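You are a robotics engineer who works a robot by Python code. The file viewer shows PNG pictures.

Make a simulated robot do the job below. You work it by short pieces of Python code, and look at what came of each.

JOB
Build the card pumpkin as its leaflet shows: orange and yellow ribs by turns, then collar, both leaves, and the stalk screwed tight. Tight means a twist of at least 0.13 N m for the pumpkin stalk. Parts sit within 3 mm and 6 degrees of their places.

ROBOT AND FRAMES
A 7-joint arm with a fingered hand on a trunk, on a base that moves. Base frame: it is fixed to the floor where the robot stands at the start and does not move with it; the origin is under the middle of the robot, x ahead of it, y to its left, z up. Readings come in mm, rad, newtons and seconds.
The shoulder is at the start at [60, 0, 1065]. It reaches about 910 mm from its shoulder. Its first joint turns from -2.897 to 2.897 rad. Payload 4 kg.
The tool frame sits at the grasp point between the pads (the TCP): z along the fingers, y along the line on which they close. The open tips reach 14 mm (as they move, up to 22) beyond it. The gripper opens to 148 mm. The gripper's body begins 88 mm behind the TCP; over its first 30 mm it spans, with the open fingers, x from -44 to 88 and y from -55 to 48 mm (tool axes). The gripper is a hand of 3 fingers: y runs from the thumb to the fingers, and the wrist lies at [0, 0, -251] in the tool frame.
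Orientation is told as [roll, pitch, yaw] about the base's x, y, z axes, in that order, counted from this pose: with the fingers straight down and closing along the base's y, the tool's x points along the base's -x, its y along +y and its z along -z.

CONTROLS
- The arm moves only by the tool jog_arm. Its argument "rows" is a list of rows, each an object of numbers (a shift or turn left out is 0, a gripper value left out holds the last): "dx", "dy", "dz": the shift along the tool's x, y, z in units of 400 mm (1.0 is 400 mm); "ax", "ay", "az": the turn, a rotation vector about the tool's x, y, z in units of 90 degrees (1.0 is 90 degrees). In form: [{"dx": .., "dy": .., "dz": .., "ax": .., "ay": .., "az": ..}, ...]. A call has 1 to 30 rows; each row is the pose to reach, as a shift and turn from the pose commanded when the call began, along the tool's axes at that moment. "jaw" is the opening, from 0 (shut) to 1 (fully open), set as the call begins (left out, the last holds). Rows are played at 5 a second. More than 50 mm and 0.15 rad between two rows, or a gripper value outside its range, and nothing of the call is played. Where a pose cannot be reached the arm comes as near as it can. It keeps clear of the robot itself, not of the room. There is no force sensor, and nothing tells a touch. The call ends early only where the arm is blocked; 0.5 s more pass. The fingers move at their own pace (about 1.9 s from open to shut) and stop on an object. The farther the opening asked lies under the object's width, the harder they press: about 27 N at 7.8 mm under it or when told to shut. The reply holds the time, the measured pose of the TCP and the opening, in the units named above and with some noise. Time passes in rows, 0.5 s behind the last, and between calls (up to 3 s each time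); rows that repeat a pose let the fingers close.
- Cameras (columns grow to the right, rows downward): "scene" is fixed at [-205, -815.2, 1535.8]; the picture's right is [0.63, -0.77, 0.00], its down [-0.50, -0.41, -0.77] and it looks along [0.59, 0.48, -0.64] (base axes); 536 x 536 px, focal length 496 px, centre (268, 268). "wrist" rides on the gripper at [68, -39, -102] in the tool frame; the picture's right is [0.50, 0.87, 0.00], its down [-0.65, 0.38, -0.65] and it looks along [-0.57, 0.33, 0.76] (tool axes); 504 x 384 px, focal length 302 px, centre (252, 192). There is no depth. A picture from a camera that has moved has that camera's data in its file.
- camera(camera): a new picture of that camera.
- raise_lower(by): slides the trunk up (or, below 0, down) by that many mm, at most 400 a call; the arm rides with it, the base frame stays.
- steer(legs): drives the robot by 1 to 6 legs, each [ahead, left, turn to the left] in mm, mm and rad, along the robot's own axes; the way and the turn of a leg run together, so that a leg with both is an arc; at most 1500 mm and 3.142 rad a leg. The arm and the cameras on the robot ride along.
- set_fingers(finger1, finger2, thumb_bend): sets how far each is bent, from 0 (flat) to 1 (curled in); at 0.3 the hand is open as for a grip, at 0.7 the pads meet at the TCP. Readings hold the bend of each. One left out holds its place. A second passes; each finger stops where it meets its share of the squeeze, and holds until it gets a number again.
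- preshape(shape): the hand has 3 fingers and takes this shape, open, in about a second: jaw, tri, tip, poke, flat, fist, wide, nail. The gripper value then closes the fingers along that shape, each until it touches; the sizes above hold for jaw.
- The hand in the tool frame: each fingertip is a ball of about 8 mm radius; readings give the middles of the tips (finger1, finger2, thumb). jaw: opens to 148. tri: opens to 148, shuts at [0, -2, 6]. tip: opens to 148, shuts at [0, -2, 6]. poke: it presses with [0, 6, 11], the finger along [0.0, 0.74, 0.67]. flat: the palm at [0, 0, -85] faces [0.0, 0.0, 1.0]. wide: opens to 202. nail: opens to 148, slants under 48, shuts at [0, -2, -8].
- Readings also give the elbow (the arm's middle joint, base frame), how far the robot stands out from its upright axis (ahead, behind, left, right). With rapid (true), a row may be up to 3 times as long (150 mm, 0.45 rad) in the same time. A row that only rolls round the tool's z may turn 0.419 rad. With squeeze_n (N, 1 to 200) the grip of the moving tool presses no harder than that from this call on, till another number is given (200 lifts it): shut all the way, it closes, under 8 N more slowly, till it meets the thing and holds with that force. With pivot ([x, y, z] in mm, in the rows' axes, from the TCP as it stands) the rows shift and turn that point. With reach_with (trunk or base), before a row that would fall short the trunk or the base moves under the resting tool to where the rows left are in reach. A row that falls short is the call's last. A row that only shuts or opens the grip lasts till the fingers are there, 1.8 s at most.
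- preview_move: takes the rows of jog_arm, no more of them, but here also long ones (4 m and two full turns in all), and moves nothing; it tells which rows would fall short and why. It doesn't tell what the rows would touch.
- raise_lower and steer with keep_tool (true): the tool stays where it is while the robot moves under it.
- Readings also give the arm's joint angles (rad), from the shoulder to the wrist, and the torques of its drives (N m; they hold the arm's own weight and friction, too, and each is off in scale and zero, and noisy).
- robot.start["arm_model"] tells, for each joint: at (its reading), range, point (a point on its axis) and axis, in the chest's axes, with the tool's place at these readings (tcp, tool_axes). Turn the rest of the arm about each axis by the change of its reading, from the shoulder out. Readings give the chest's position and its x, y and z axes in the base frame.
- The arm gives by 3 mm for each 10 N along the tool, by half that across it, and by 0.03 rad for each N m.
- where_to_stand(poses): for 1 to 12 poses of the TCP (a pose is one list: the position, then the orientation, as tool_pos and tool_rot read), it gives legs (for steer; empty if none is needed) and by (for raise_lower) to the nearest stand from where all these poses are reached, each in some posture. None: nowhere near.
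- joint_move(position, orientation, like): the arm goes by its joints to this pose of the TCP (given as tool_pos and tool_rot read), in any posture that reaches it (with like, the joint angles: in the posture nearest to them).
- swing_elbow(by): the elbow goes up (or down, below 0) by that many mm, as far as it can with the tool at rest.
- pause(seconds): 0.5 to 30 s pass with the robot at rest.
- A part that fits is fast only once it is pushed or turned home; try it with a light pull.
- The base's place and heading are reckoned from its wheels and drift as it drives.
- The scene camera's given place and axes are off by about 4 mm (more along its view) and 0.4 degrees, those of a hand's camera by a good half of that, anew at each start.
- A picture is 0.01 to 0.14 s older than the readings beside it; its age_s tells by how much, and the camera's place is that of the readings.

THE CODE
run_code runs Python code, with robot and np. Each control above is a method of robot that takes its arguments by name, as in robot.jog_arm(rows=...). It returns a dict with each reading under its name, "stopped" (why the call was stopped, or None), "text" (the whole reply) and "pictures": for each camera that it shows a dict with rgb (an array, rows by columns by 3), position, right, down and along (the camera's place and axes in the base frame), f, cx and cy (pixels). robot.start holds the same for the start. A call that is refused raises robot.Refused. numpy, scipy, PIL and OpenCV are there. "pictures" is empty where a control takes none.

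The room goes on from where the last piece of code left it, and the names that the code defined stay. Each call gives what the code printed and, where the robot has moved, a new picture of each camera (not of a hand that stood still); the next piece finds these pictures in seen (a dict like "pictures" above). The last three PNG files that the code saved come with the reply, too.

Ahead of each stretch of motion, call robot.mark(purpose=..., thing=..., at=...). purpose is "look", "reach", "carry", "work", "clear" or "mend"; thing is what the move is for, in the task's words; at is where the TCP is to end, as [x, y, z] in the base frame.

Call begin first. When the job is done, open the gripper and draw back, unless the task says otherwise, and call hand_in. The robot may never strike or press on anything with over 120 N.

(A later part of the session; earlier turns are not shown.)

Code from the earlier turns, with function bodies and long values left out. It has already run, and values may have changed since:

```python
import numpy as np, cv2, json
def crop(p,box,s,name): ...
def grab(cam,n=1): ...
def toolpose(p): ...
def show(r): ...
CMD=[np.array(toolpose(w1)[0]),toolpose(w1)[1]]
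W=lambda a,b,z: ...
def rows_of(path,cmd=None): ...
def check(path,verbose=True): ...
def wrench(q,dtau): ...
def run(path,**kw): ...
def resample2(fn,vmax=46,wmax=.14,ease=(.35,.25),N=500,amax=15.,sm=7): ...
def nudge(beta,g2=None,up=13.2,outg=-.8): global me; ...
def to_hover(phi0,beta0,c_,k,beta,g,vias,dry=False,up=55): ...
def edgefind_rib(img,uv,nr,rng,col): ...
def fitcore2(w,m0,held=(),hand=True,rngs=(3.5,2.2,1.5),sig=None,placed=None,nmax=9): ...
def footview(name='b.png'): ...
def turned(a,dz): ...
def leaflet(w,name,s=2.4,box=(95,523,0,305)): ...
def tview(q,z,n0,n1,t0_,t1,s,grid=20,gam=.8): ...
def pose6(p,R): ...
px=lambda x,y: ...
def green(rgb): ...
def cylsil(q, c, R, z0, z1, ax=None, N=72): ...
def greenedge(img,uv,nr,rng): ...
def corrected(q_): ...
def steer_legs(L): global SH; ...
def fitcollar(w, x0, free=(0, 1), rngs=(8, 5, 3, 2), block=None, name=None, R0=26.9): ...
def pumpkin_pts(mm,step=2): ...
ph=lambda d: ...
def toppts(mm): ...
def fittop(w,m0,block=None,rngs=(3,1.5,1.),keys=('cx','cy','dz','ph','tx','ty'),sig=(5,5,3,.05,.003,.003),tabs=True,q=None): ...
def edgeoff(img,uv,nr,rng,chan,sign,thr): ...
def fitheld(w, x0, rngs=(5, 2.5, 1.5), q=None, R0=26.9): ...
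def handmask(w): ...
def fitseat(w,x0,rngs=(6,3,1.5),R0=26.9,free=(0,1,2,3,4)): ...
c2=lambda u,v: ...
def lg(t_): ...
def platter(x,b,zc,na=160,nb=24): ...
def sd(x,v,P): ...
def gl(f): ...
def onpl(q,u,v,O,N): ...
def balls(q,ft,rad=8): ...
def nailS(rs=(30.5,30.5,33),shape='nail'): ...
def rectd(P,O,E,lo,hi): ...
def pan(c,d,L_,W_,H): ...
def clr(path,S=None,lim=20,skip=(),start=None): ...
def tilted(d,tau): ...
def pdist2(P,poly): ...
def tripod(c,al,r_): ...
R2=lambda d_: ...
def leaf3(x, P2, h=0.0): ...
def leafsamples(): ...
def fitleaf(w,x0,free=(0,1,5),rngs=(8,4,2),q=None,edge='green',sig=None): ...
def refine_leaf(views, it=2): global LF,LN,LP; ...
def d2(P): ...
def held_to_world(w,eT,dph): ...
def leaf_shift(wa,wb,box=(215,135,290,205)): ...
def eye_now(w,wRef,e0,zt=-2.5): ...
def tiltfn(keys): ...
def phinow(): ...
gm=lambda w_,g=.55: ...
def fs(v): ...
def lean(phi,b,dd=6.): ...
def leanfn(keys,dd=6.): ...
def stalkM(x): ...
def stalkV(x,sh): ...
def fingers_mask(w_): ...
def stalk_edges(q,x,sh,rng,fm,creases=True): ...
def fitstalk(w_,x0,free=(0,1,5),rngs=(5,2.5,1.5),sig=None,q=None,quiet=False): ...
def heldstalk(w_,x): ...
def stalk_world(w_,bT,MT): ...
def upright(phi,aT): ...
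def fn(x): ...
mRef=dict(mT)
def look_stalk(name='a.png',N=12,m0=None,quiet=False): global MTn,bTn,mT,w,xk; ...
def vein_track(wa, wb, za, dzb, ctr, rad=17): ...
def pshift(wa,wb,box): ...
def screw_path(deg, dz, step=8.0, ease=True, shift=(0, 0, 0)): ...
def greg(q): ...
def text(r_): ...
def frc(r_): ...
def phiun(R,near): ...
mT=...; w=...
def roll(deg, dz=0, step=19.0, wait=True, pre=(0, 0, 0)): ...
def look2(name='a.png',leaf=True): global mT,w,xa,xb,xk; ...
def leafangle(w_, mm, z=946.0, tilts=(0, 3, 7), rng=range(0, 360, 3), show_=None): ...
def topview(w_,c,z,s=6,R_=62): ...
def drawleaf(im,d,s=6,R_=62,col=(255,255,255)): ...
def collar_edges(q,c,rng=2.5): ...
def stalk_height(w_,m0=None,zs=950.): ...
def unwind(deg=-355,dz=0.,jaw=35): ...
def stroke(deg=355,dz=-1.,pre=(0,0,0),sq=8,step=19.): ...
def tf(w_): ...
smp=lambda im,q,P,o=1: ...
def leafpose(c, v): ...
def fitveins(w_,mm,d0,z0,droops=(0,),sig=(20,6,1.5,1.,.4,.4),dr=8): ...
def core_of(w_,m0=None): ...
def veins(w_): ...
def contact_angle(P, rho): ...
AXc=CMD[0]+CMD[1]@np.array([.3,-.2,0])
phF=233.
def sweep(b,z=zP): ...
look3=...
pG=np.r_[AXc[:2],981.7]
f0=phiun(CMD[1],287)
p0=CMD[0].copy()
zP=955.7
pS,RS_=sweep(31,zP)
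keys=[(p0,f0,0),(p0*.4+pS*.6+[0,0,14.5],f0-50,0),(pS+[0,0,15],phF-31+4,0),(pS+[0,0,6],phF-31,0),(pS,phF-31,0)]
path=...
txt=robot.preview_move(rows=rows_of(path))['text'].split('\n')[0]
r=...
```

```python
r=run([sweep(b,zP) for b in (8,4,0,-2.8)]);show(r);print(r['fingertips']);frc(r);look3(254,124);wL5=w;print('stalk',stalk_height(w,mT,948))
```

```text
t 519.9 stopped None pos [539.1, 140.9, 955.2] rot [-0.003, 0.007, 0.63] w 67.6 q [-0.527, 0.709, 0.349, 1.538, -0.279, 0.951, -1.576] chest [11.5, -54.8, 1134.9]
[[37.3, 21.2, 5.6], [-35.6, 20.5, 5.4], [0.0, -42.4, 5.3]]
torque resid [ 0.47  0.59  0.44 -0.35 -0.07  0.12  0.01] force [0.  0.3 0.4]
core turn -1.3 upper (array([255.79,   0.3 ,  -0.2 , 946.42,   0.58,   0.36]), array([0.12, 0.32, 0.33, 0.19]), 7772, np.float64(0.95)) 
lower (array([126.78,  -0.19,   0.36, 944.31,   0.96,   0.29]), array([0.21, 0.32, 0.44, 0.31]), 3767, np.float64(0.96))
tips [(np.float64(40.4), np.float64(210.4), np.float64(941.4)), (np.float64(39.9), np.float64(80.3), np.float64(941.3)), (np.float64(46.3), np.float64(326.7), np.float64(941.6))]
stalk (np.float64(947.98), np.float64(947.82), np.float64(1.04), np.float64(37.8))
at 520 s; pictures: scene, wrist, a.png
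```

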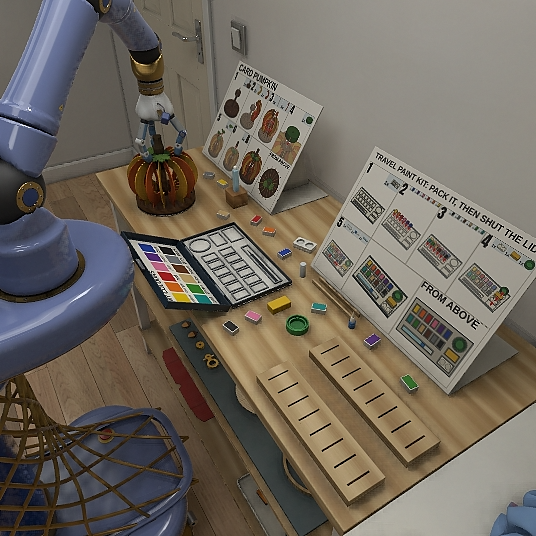

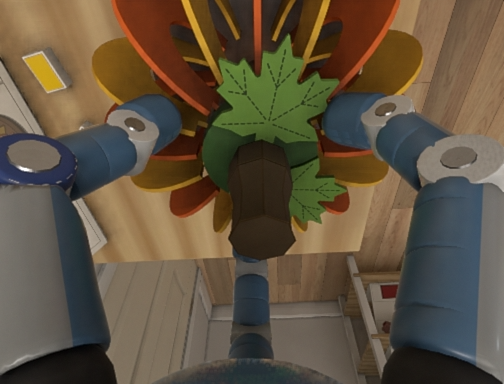

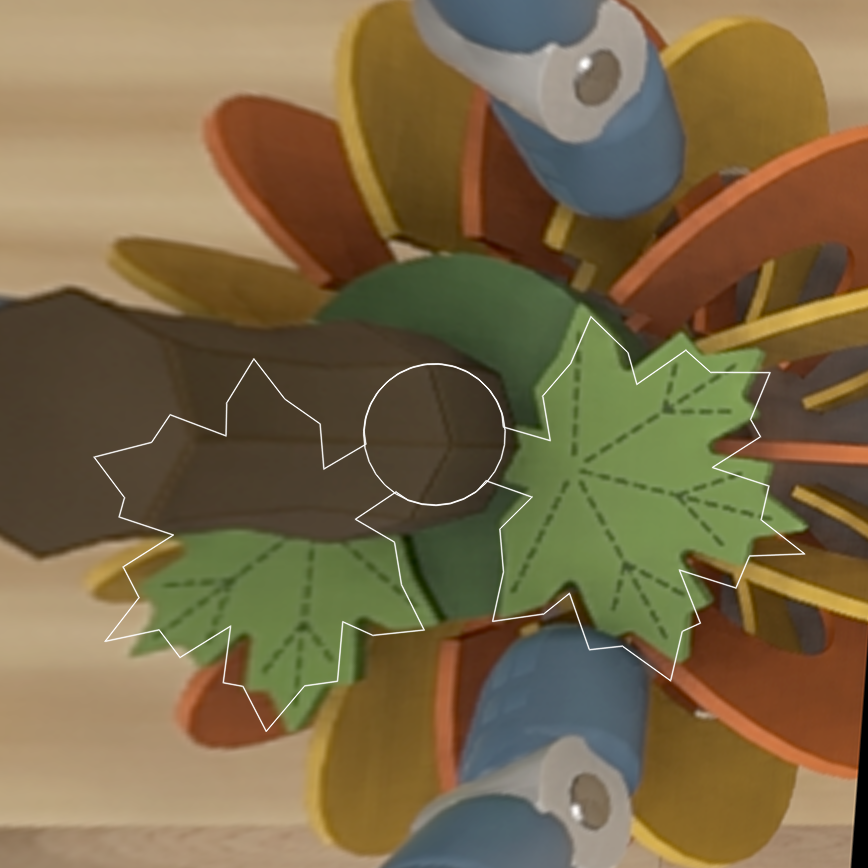

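```python
p0=CMD[0].copy();f0=phiun(CMD[1],236);pG=np.r_[AXc[:2],981.7]
keys=[(p0,f0,0),(sweep(2,zP+1.5)[0],f0-5,0),(sweep(5,zP+12)[0],f0-9,0),(pG,f0-11,0)]
path=resample2(tiltfn(keys),vmax=12,wmax=.1,ease=(.6,.5),sm=2);print([(round(p_[2],1),round(phiun(R_,250))) for p_,R_ in path])
robot.mark(purpose='work',thing='stalk',at=[float(x) for x in pG])
r=run(path);show(r);frc(r)
def state():
    look3(vU[0][0] if vU else 254,vL[0][0] if vL else 125);s_=stalk_height(w,mT,948);print('stalk',s_,'hand phi',round(phiun(toolpose(w)[1],180),1),'stalk-hand',round((s_[3]-phiun(toolpose(w)[1],180))%45,1))
state()
r=run(roll(62,-.7,step=12),jaw=0,squeeze_n=20);show(r);print(r['fingertips']);frc(r);state();wM0=w
```

```text
[(np.float64(956.2), 233), (np.float64(960.1), 229), (np.float64(969.6), 226), (np.float64(977.5), 225), (np.float64(981.7), 225)]
t 521.7 stopped None pos [537.4, 143.1, 980.1] rot [0.0, 0.0, 0.44] w 67.6 q [-0.552, 0.661, 0.321, 1.524, -0.234, 0.995, -1.412] chest [11.6, -54.8, 1134.9]
torque resid [ 0.21 -0.47  0.12  0.01  0.03  0.02 -0.02] force [ 0.1  0.1 -0.8]
core turn -1.2 upper (array([256.05,   0.04,  -0.4 , 945.1 ,   1.21,   0.98]), array([0.13, 0.43, 0.45, 0.24]), 7643, np.float64(0.95)) 
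lower (array([126.78,   0.67,   0.64, 944.  ,   1.38,   0.28]), array([0.17, 0.35, 0.38, 0.32]), 5001, np.float64(0.95))
tips [(np.float64(41.2), np.float64(192.0), np.float64(965.2)), (np.float64(43.9), np.float64(74.3), np.float64(965.5)), (np.float64(41.4), np.float64(318.5), np.float64(965.6))]
stalk (np.float64(946.73), np.float64(947.56), np.float64(-0.37), np.float64(37.7)) hand phi 224.8 stalk-hand 37.9
t 525.5 stopped None pos [537.8, 142.1, 979.9] rot [-0.003, 0.006, -0.641] w 18.9 q [-0.709, 0.642, 0.087, 1.522, -0.061, 0.984, -0.454] chest [11.6, -54.8, 1134.8]
[[14.5, 8.0, 4.4], [-13.4, 7.8, 4.8], [0.0, -16.2, 4.6]]
torque resid [-0.39 -0.64 -0.03 -1.43  0.07 -0.26  0.05] force [-1.1 -0.9 -1.4]
core turn -1.8 upper (array([254.91,  -0.13,  -0.83, 946.57,   0.85,  -0.48]), array([0.13, 0.45, 0.32, 0.3 ]), 5923, np.float64(0.95)) 
lower (array([125.96,   0.44,   0.93, 944.41,   1.23,  -0.56]), array([0.19, 0.5 , 0.48, 0.33]), 4578, np.float64(0.96))
tips [(np.float64(15.9), np.float64(130.3), np.float64(967.9)), (np.float64(16.7), np.float64(12.8), np.float64(967.3)), (np.float64(15.7), np.float64(256.6), np.float64(967.7))]
stalk (np.float64(947.98), np.float64(947.21), np.float64(-0.11), np.float64(34.0)) hand phi 162.8 stalk-hand 6.2
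at 525 s; pictures: scene, wrist, a.png
```

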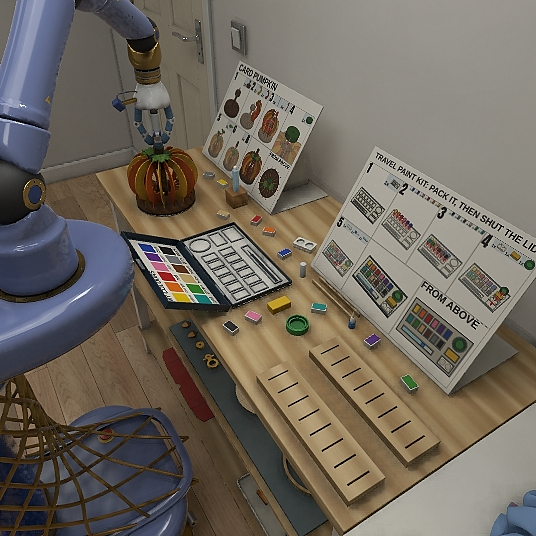

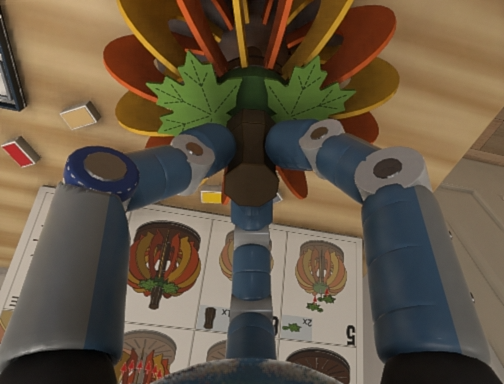

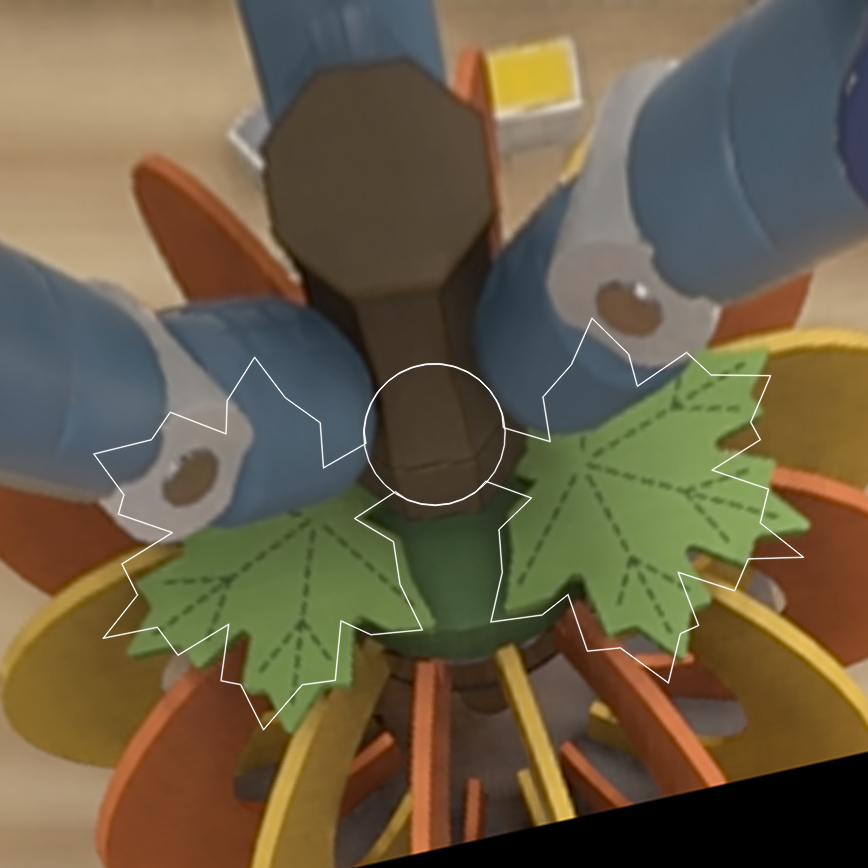

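```python
def tstep(deg=10,dz=0.,**kw):
    global r
    r=run(roll(deg,dz,step=10,wait=False),**kw);e=text(r);w_=grab('wrist',8);mm=core_of(w_,mT);s_=stalk_height(w_,mm,948);f_=phiun(toolpose(w_)[1],140)
    print('t',r['time_s'],r['stopped'],'w',r['width'],'tau7',e[6].round(3),'F',wrench(r['joint angles'],e).round(1),'hand',round(f_,1),'stalk ph',s_[3],'rel',round((s_[3]-f_)%45,1),'core',round(np.degrees(mm['ph']-mRef['ph']),1));return e[6],s_[3],mm
last=34.0
for i in range(4):
    e7,sp7,mm=tstep(10,-.35 if i<2 else 0);dturn=(last-sp7+10)%45-10;last=sp7
    if e7>.1 or dturn<5 or abs(mm['ph']-mT['ph'])>.03: break
state();wM1=w
```

```text
t 526.3 None w 18.9 tau7 0.006 F [-2.   0.9  0.8] hand 153.1 stalk ph 19.8 rel 1.7 core -1.4
t 527.2 None w 19.5 tau7 0.025 F [-0.8  0.1  1.1] hand 143.0 stalk ph 10.5 rel 2.5 core -1.3
t 528.1 None w 18.9 tau7 0.085 F [-0.7 -0.2  0.9] hand 133.0 stalk ph 0.9 rel 2.9 core -1.6
t 528.9 None w 18.8 tau7 0.086 F [-2.   1.2  1.1] hand 123.1 stalk ph 39.2 rel 6.1 core -1.5
core turn -1.5 upper (array([254.65,  -0.22,  -0.59, 946.74,   0.36,  -0.39]), array([0.38, 0.73, 0.8 , 0.42]), 1497, np.float64(0.96)) 
lower (array([126.  ,   0.13,   0.49, 944.38,   1.  ,  -0.74]), array([0.12, 0.41, 0.39, 0.25]), 7527, np.float64(0.96))
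tips [(np.float64(15.9), np.float64(94.0), np.float64(967.1)), (np.float64(15.5), np.float64(335.6), np.float64(967.3)), (np.float64(16.0), np.float64(215.0), np.float64(967.6))]
stalk (np.float64(948.28), np.float64(947.44), np.float64(-1.12), np.float64(39.3)) hand phi 123.1 stalk-hand 6.2
at 529 s; pictures: scene, wrist, a.png
```

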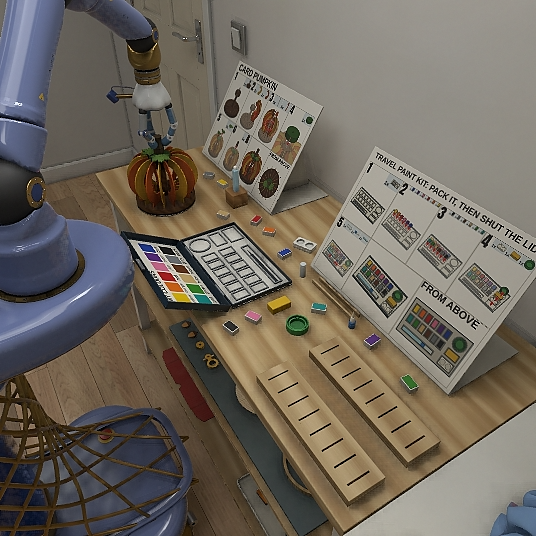

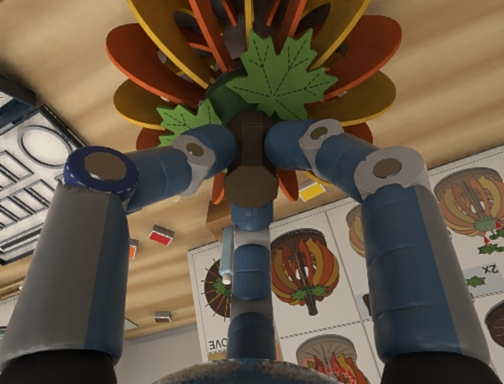

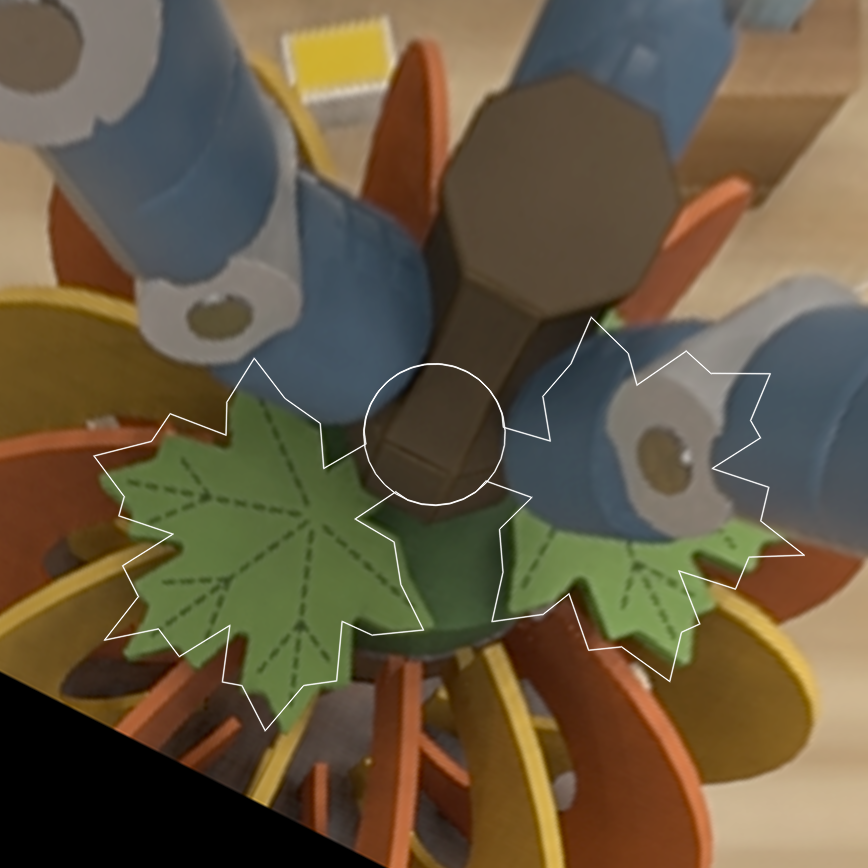

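```python
hist=[]
for i in range(5):
    e7,sp7,mm=tstep(7,-.3 if i<3 else 0,**(dict(jaw=0,squeeze_n=30) if i==0 else {}));dturn=(last-sp7+10)%45-10;last=sp7;hist.append(e7)
    if e7>.21 or abs(mm['ph']-mT['ph'])>.035: break
state();wM2=w
```

```text
t 529.6 None w 18.8 tau7 0.066 F [-1.9  1.   1.4] hand 116.2 stalk ph 30.6 rel 4.4 core -2.2
t 530.2 None w 18.8 tau7 0.116 F [-2.   1.6  1. ] hand 109.4 stalk ph 23.5 rel 4.1 core -1.8
t 531.0 None w 18.9 tau7 0.186 F [-2.6  1.6  1.3] hand 102.3 stalk ph 16.2 rel 3.9 core -1.5
t 531.9 None w 19.7 tau7 0.196 F [-1.9  1.9  1.4] hand 95.3 stalk ph 11.7 rel 6.4 core -1.6
t 532.7 None w 19.7 tau7 0.146 F [-2.   1.3  1.7] hand 88.4 stalk ph 4.2 rel 5.8 core -1.6
core turn -1.6 upper None 
lower (array([125.76,   0.24,  -0.41, 944.  ,   0.85,  -0.97]), array([0.13, 0.39, 0.43, 0.24]), 7735, np.float64(0.95))
tips [(np.float64(15.9), np.float64(59.9), np.float64(966.4)), (np.float64(15.3), np.float64(300.6), np.float64(966.7)), (np.float64(15.1), np.float64(180.5), np.float64(965.8))]
stalk (np.float64(947.94), np.float64(947.46), np.float64(-1.47), np.float64(3.8)) hand phi 88.4 stalk-hand 5.4
at 533 s; pictures: scene, wrist, a.png
```

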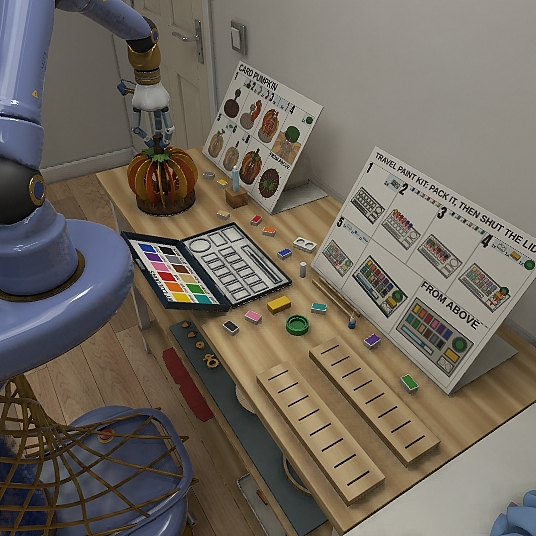

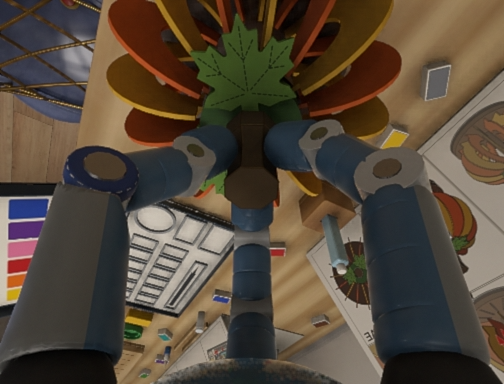

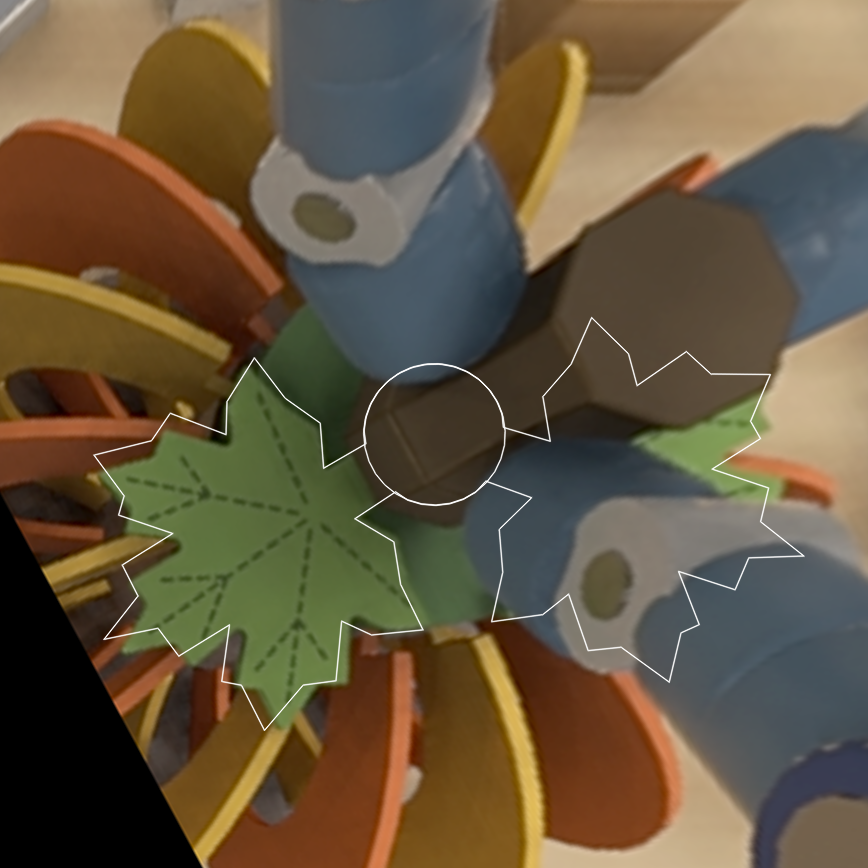

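```python
hist2=[]
for i in range(4):
    e7,sp7,mm=tstep(8,-.25 if i<2 else 0);dturn=(last-sp7+10)%45-10;last=sp7;hist2.append(e7)
    if (len(hist2)>1 and np.mean(hist2[-2:])>.235) or e7>.3 or abs(mm['ph']-mT['ph'])>.035 or dturn<2: break
state();wM3=w
```

```text
t 533.4 None w 19.8 tau7 0.176 F [-4.2  0.5  4. ] hand 80.5 stalk ph 43.3 rel 7.8 core -1.9
t 534.2 None w 19.8 tau7 0.266 F [-2.5  1.2  1.1] hand 72.1 stalk ph 35.6 rel 8.5 core -2.2
t 535.0 None w 19.7 tau7 0.276 F [-1.  -0.3  1.1] hand 64.2 stalk ph 33.8 rel 14.6 core -3.7
core turn -3.7 upper (array([250.84,  -2.07,  -0.04, 946.03,  -0.01,  -0.06]), array([0.46, 1.06, 0.99, 0.52]), 306, np.float64(0.94)) 
lower (array([123.52,   0.03,  -0.47, 944.09,   0.62,  -0.87]), array([0.11, 0.39, 0.37, 0.25]), 7647, np.float64(0.96))
tips [(np.float64(15.6), np.float64(35.3), np.float64(966.5)), (np.float64(16.0), np.float64(279.4), np.float64(966.6)), (np.float64(15.5), np.float64(159.4), np.float64(967.4))]
stalk (np.float64(947.78), np.float64(947.49), np.float64(-1.38), np.float64(30.6)) hand phi 64.2 stalk-hand 11.4
at 535 s; pictures: scene, wrist, a.png
```

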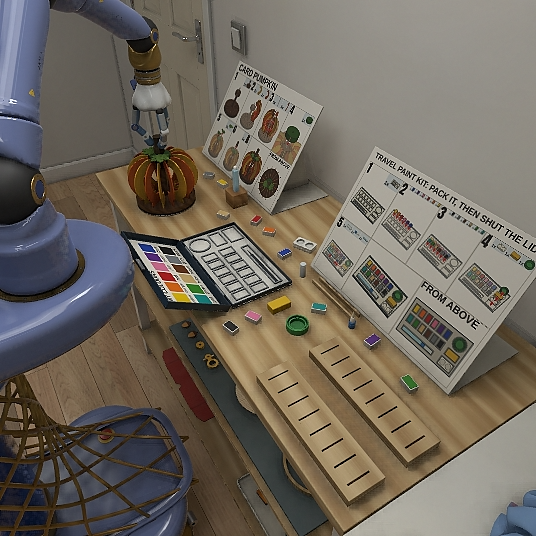

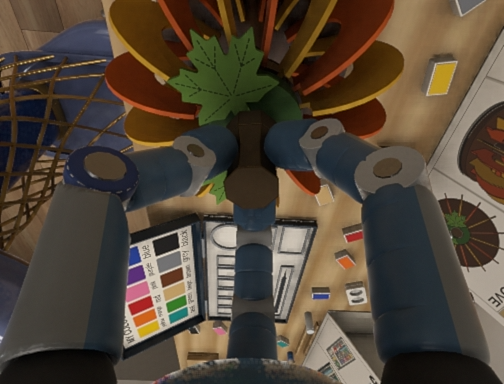

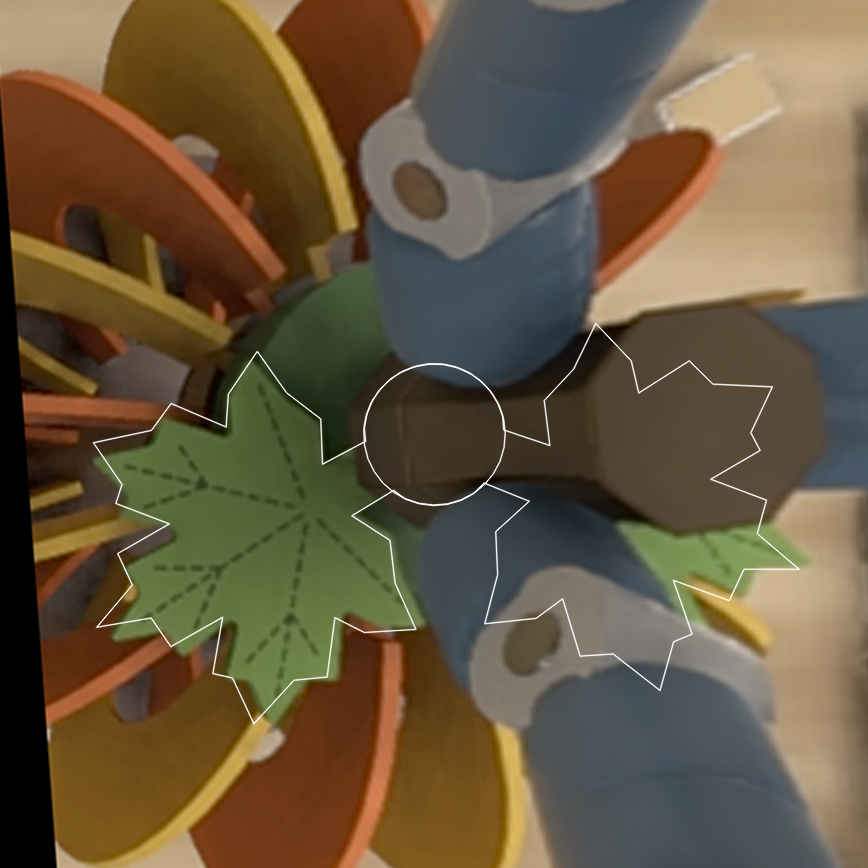

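```python
p0=CMD[0].copy();f0=phiun(CMD[1],64);pE=p0+W(-70,55,115)
keys=[(p0,f0,0),(p0+[0,0,30],f0,0),(p0+W(-18,14,78),f0+12,0),(pE,f0+45,0)]
path=[(p0,CMD[1].copy())]+resample2(tiltfn(keys),vmax=36,wmax=.14,ease=(.3,.25));ok=check(path)
if ok:
    robot.mark(purpose='clear',thing='stalk',at=[float(x) for x in pE])
    r=run(path,jaw=1.0,squeeze_n=200);show(r);w=grab('wrist',12);wZ=w;sc=grab('scene',12)
    crop(gm(w,.8),(0,0,504,384),2,'a.png');crop(gm(sc,.8),(110,115,220,225),9,'b.png')
```

```text
11 rows: every row is in reach | sim end [-1.05  0.51 -0.16  1.39  0.08  1.25  0.56]
t 539.7 stopped None pos [490.1, 217.9, 1093.6] rot [0.001, 0.0, -1.583] w 148.2 q [-1.037, 0.511, -0.141, 1.382, 0.072, 1.251, 0.565] chest [10.8, -55.4, 1135.1]
at 540 s; pictures: scene, wrist, a.png, b.png
```

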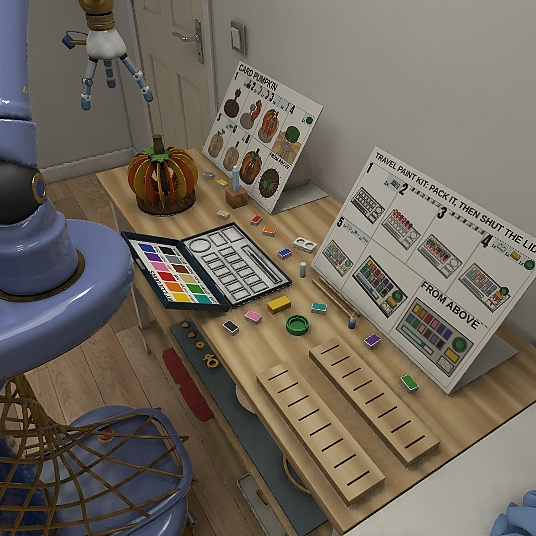

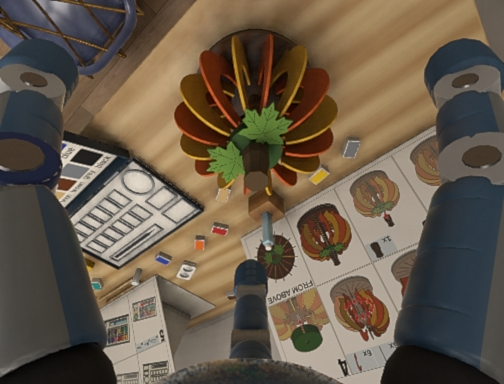

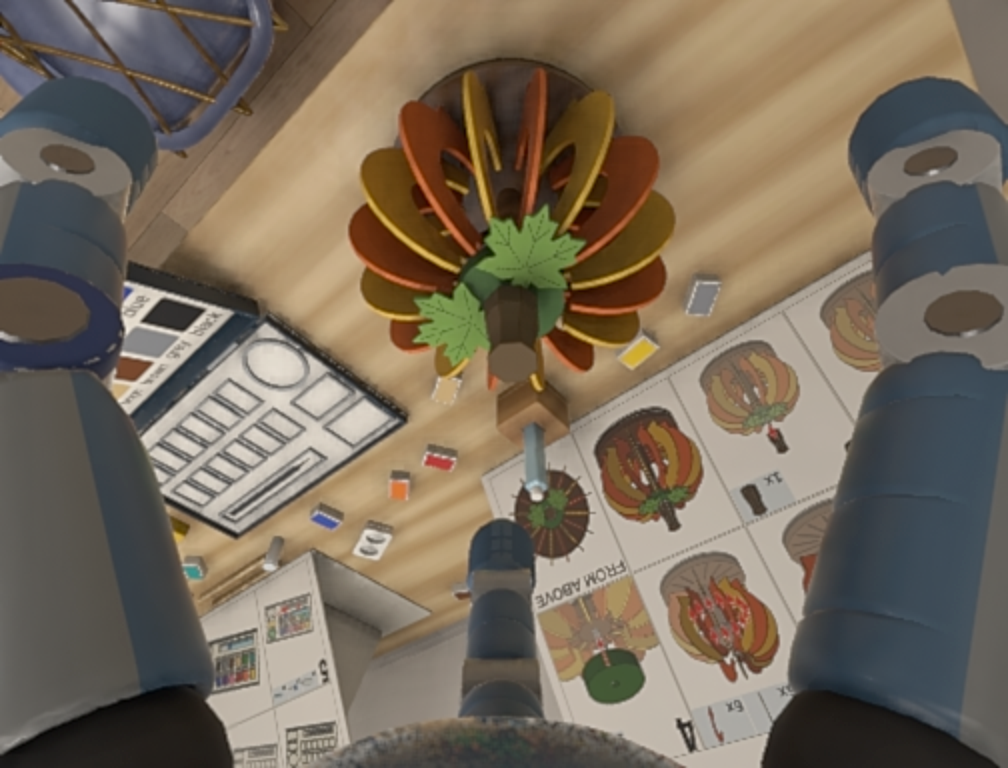

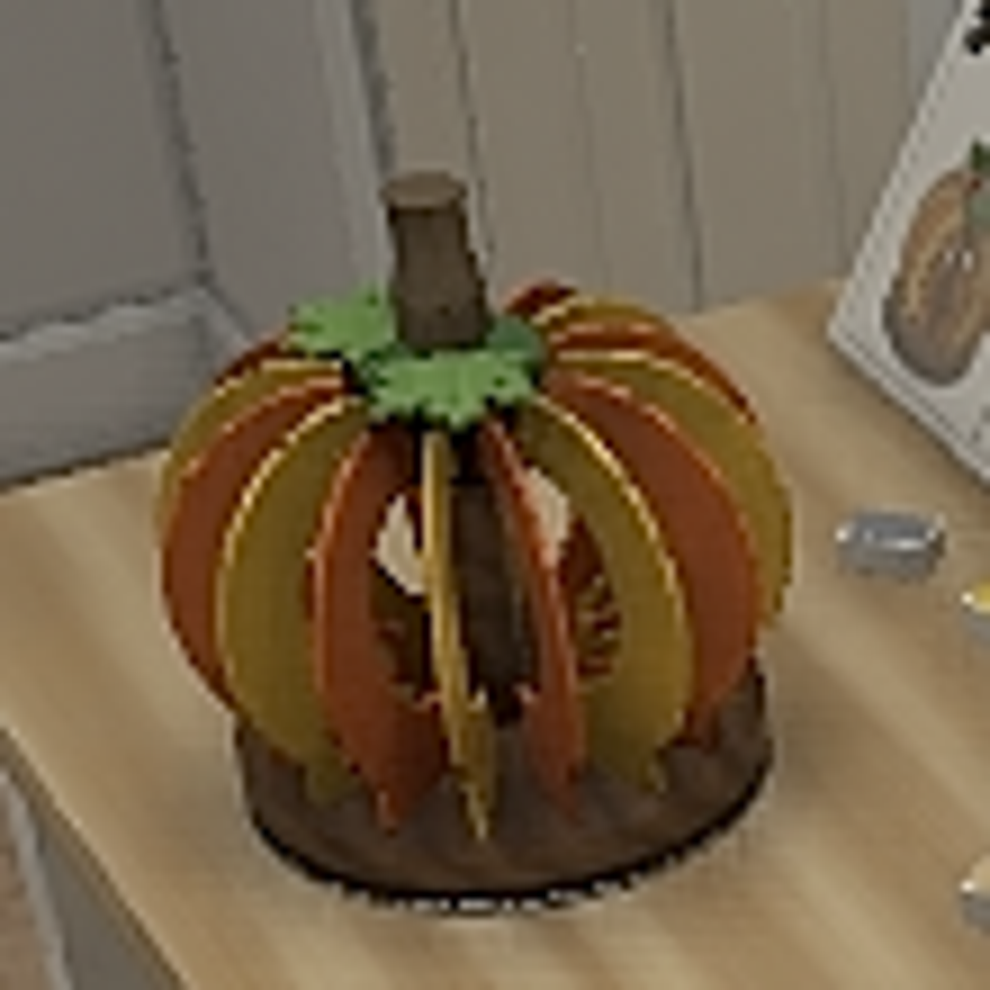

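```python
from PIL import Image
r1 = robot.camera(camera="scene")
r2 = robot.camera(camera="wrist")
a = r1["pictures"]["scene"]["rgb"]; b = r2["pictures"]["wrist"]["rgb"]
Image.fromarray(np.asarray(a).astype(np.uint8)).resize((1072,1072), Image.LANCZOS).save("final_scene.png")
Image.fromarray(np.asarray(b).astype(np.uint8)).resize((1260,960), Image.LANCZOS).save("final_wrist.png")
s0 = robot.start["pictures"]["scene"]["rgb"]
Image.fromarray(np.asarray(s0).astype(np.uint8)).resize((1072,1072), Image.LANCZOS).save("start_scene.png")
print(r2["text"][:1200])
```

```text
taken
at 540 s; pictures: final_scene.png, final_wrist.png, start_scene.png
```

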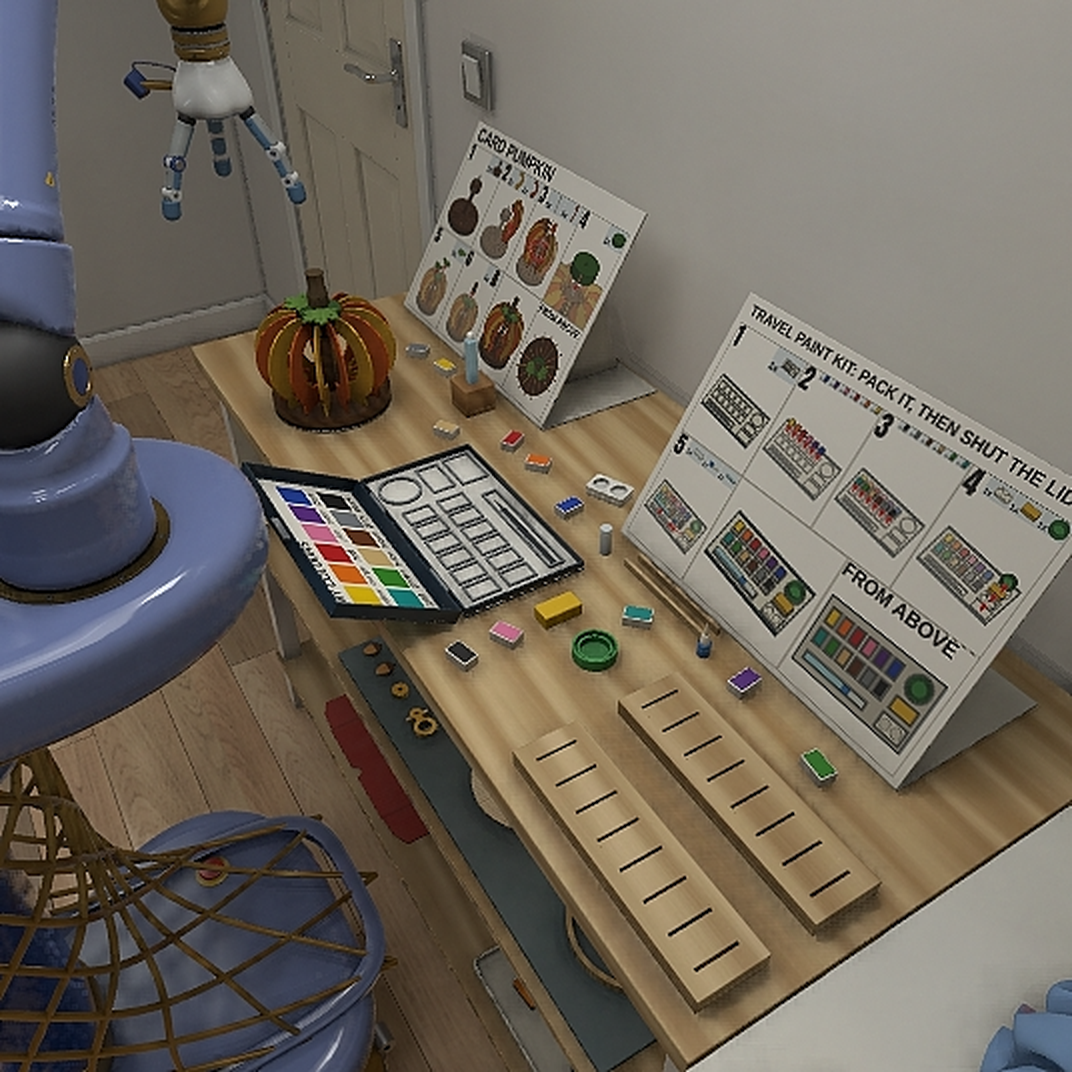

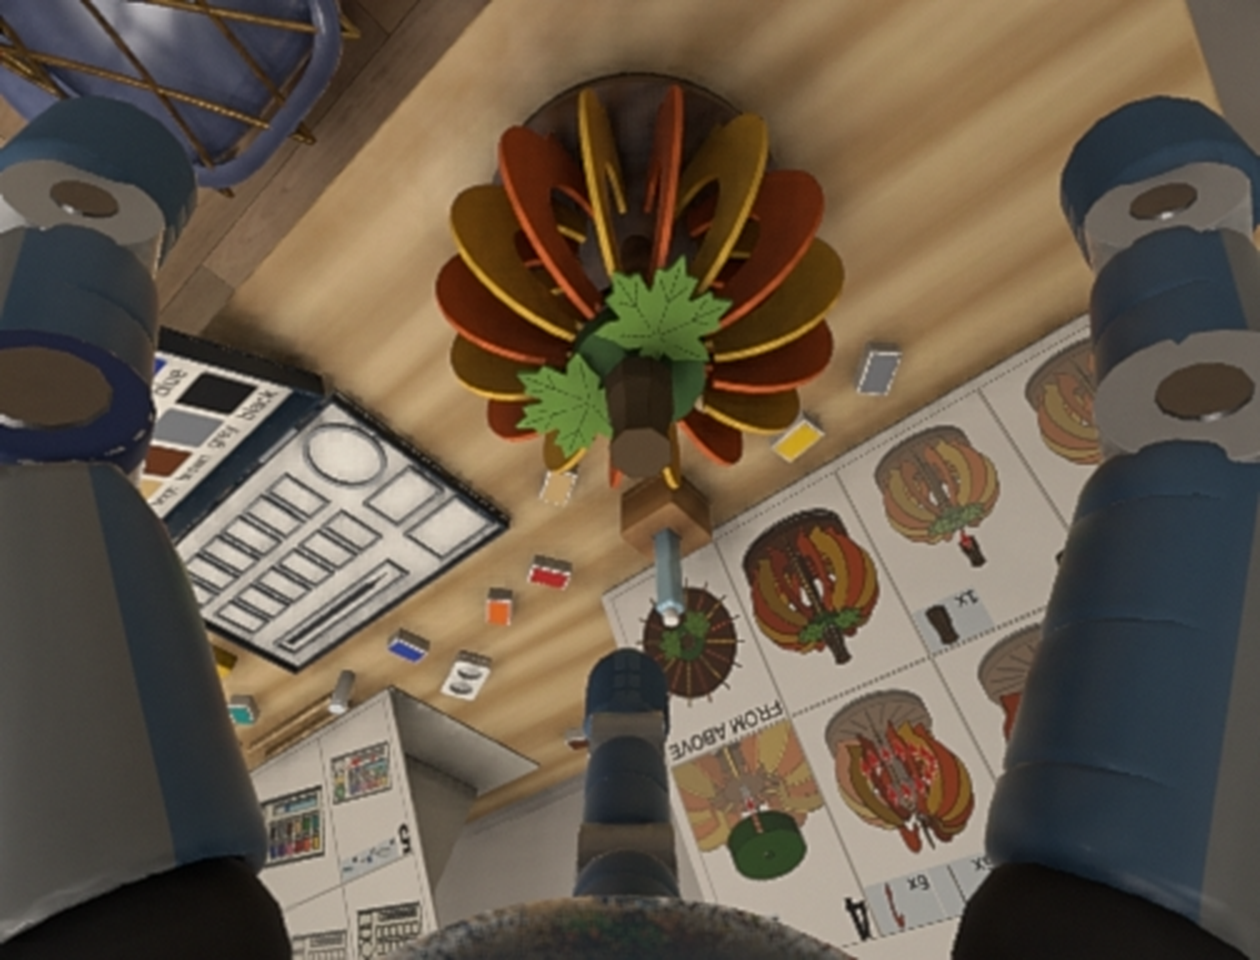

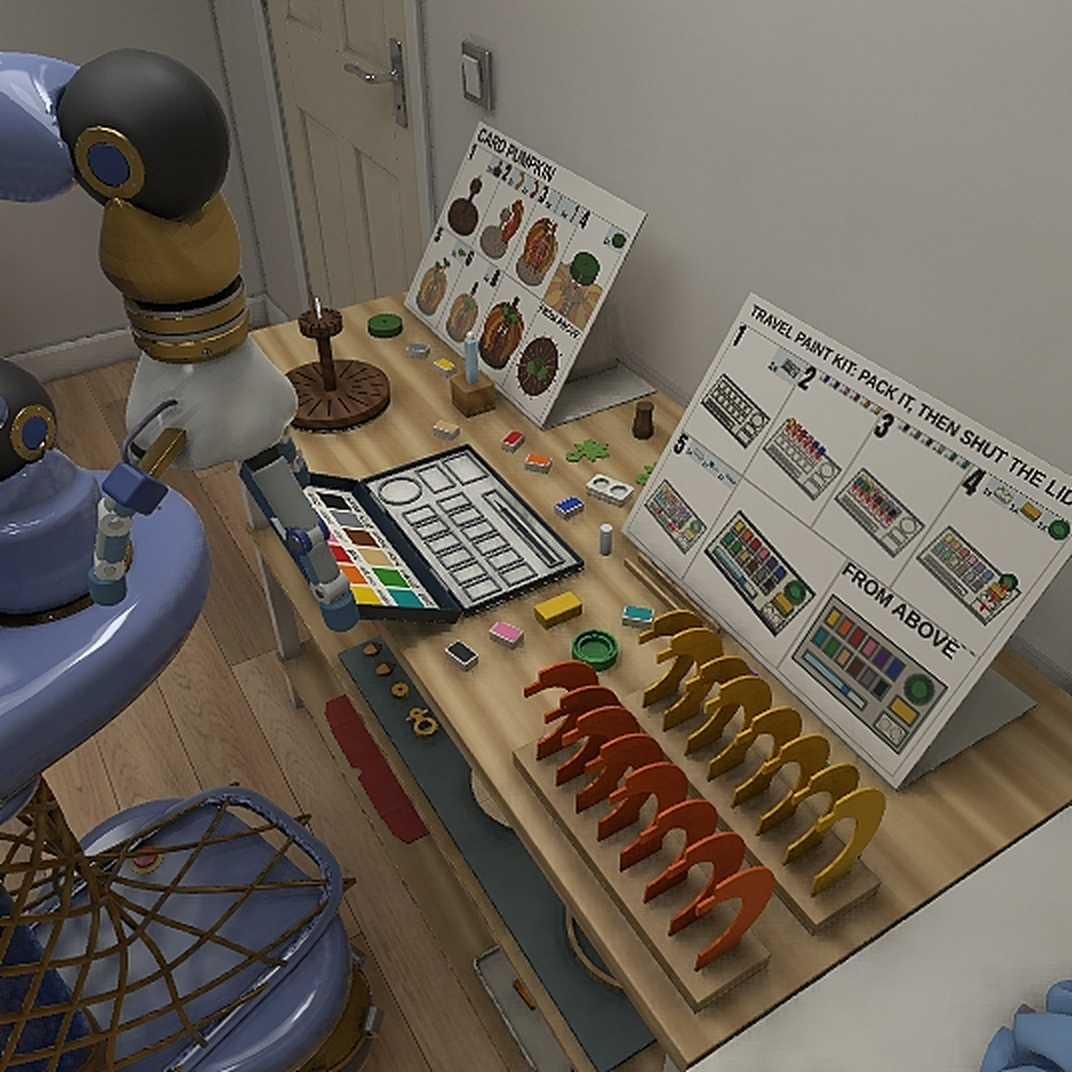

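Request:
hand_in()

```text
Handed in.
```

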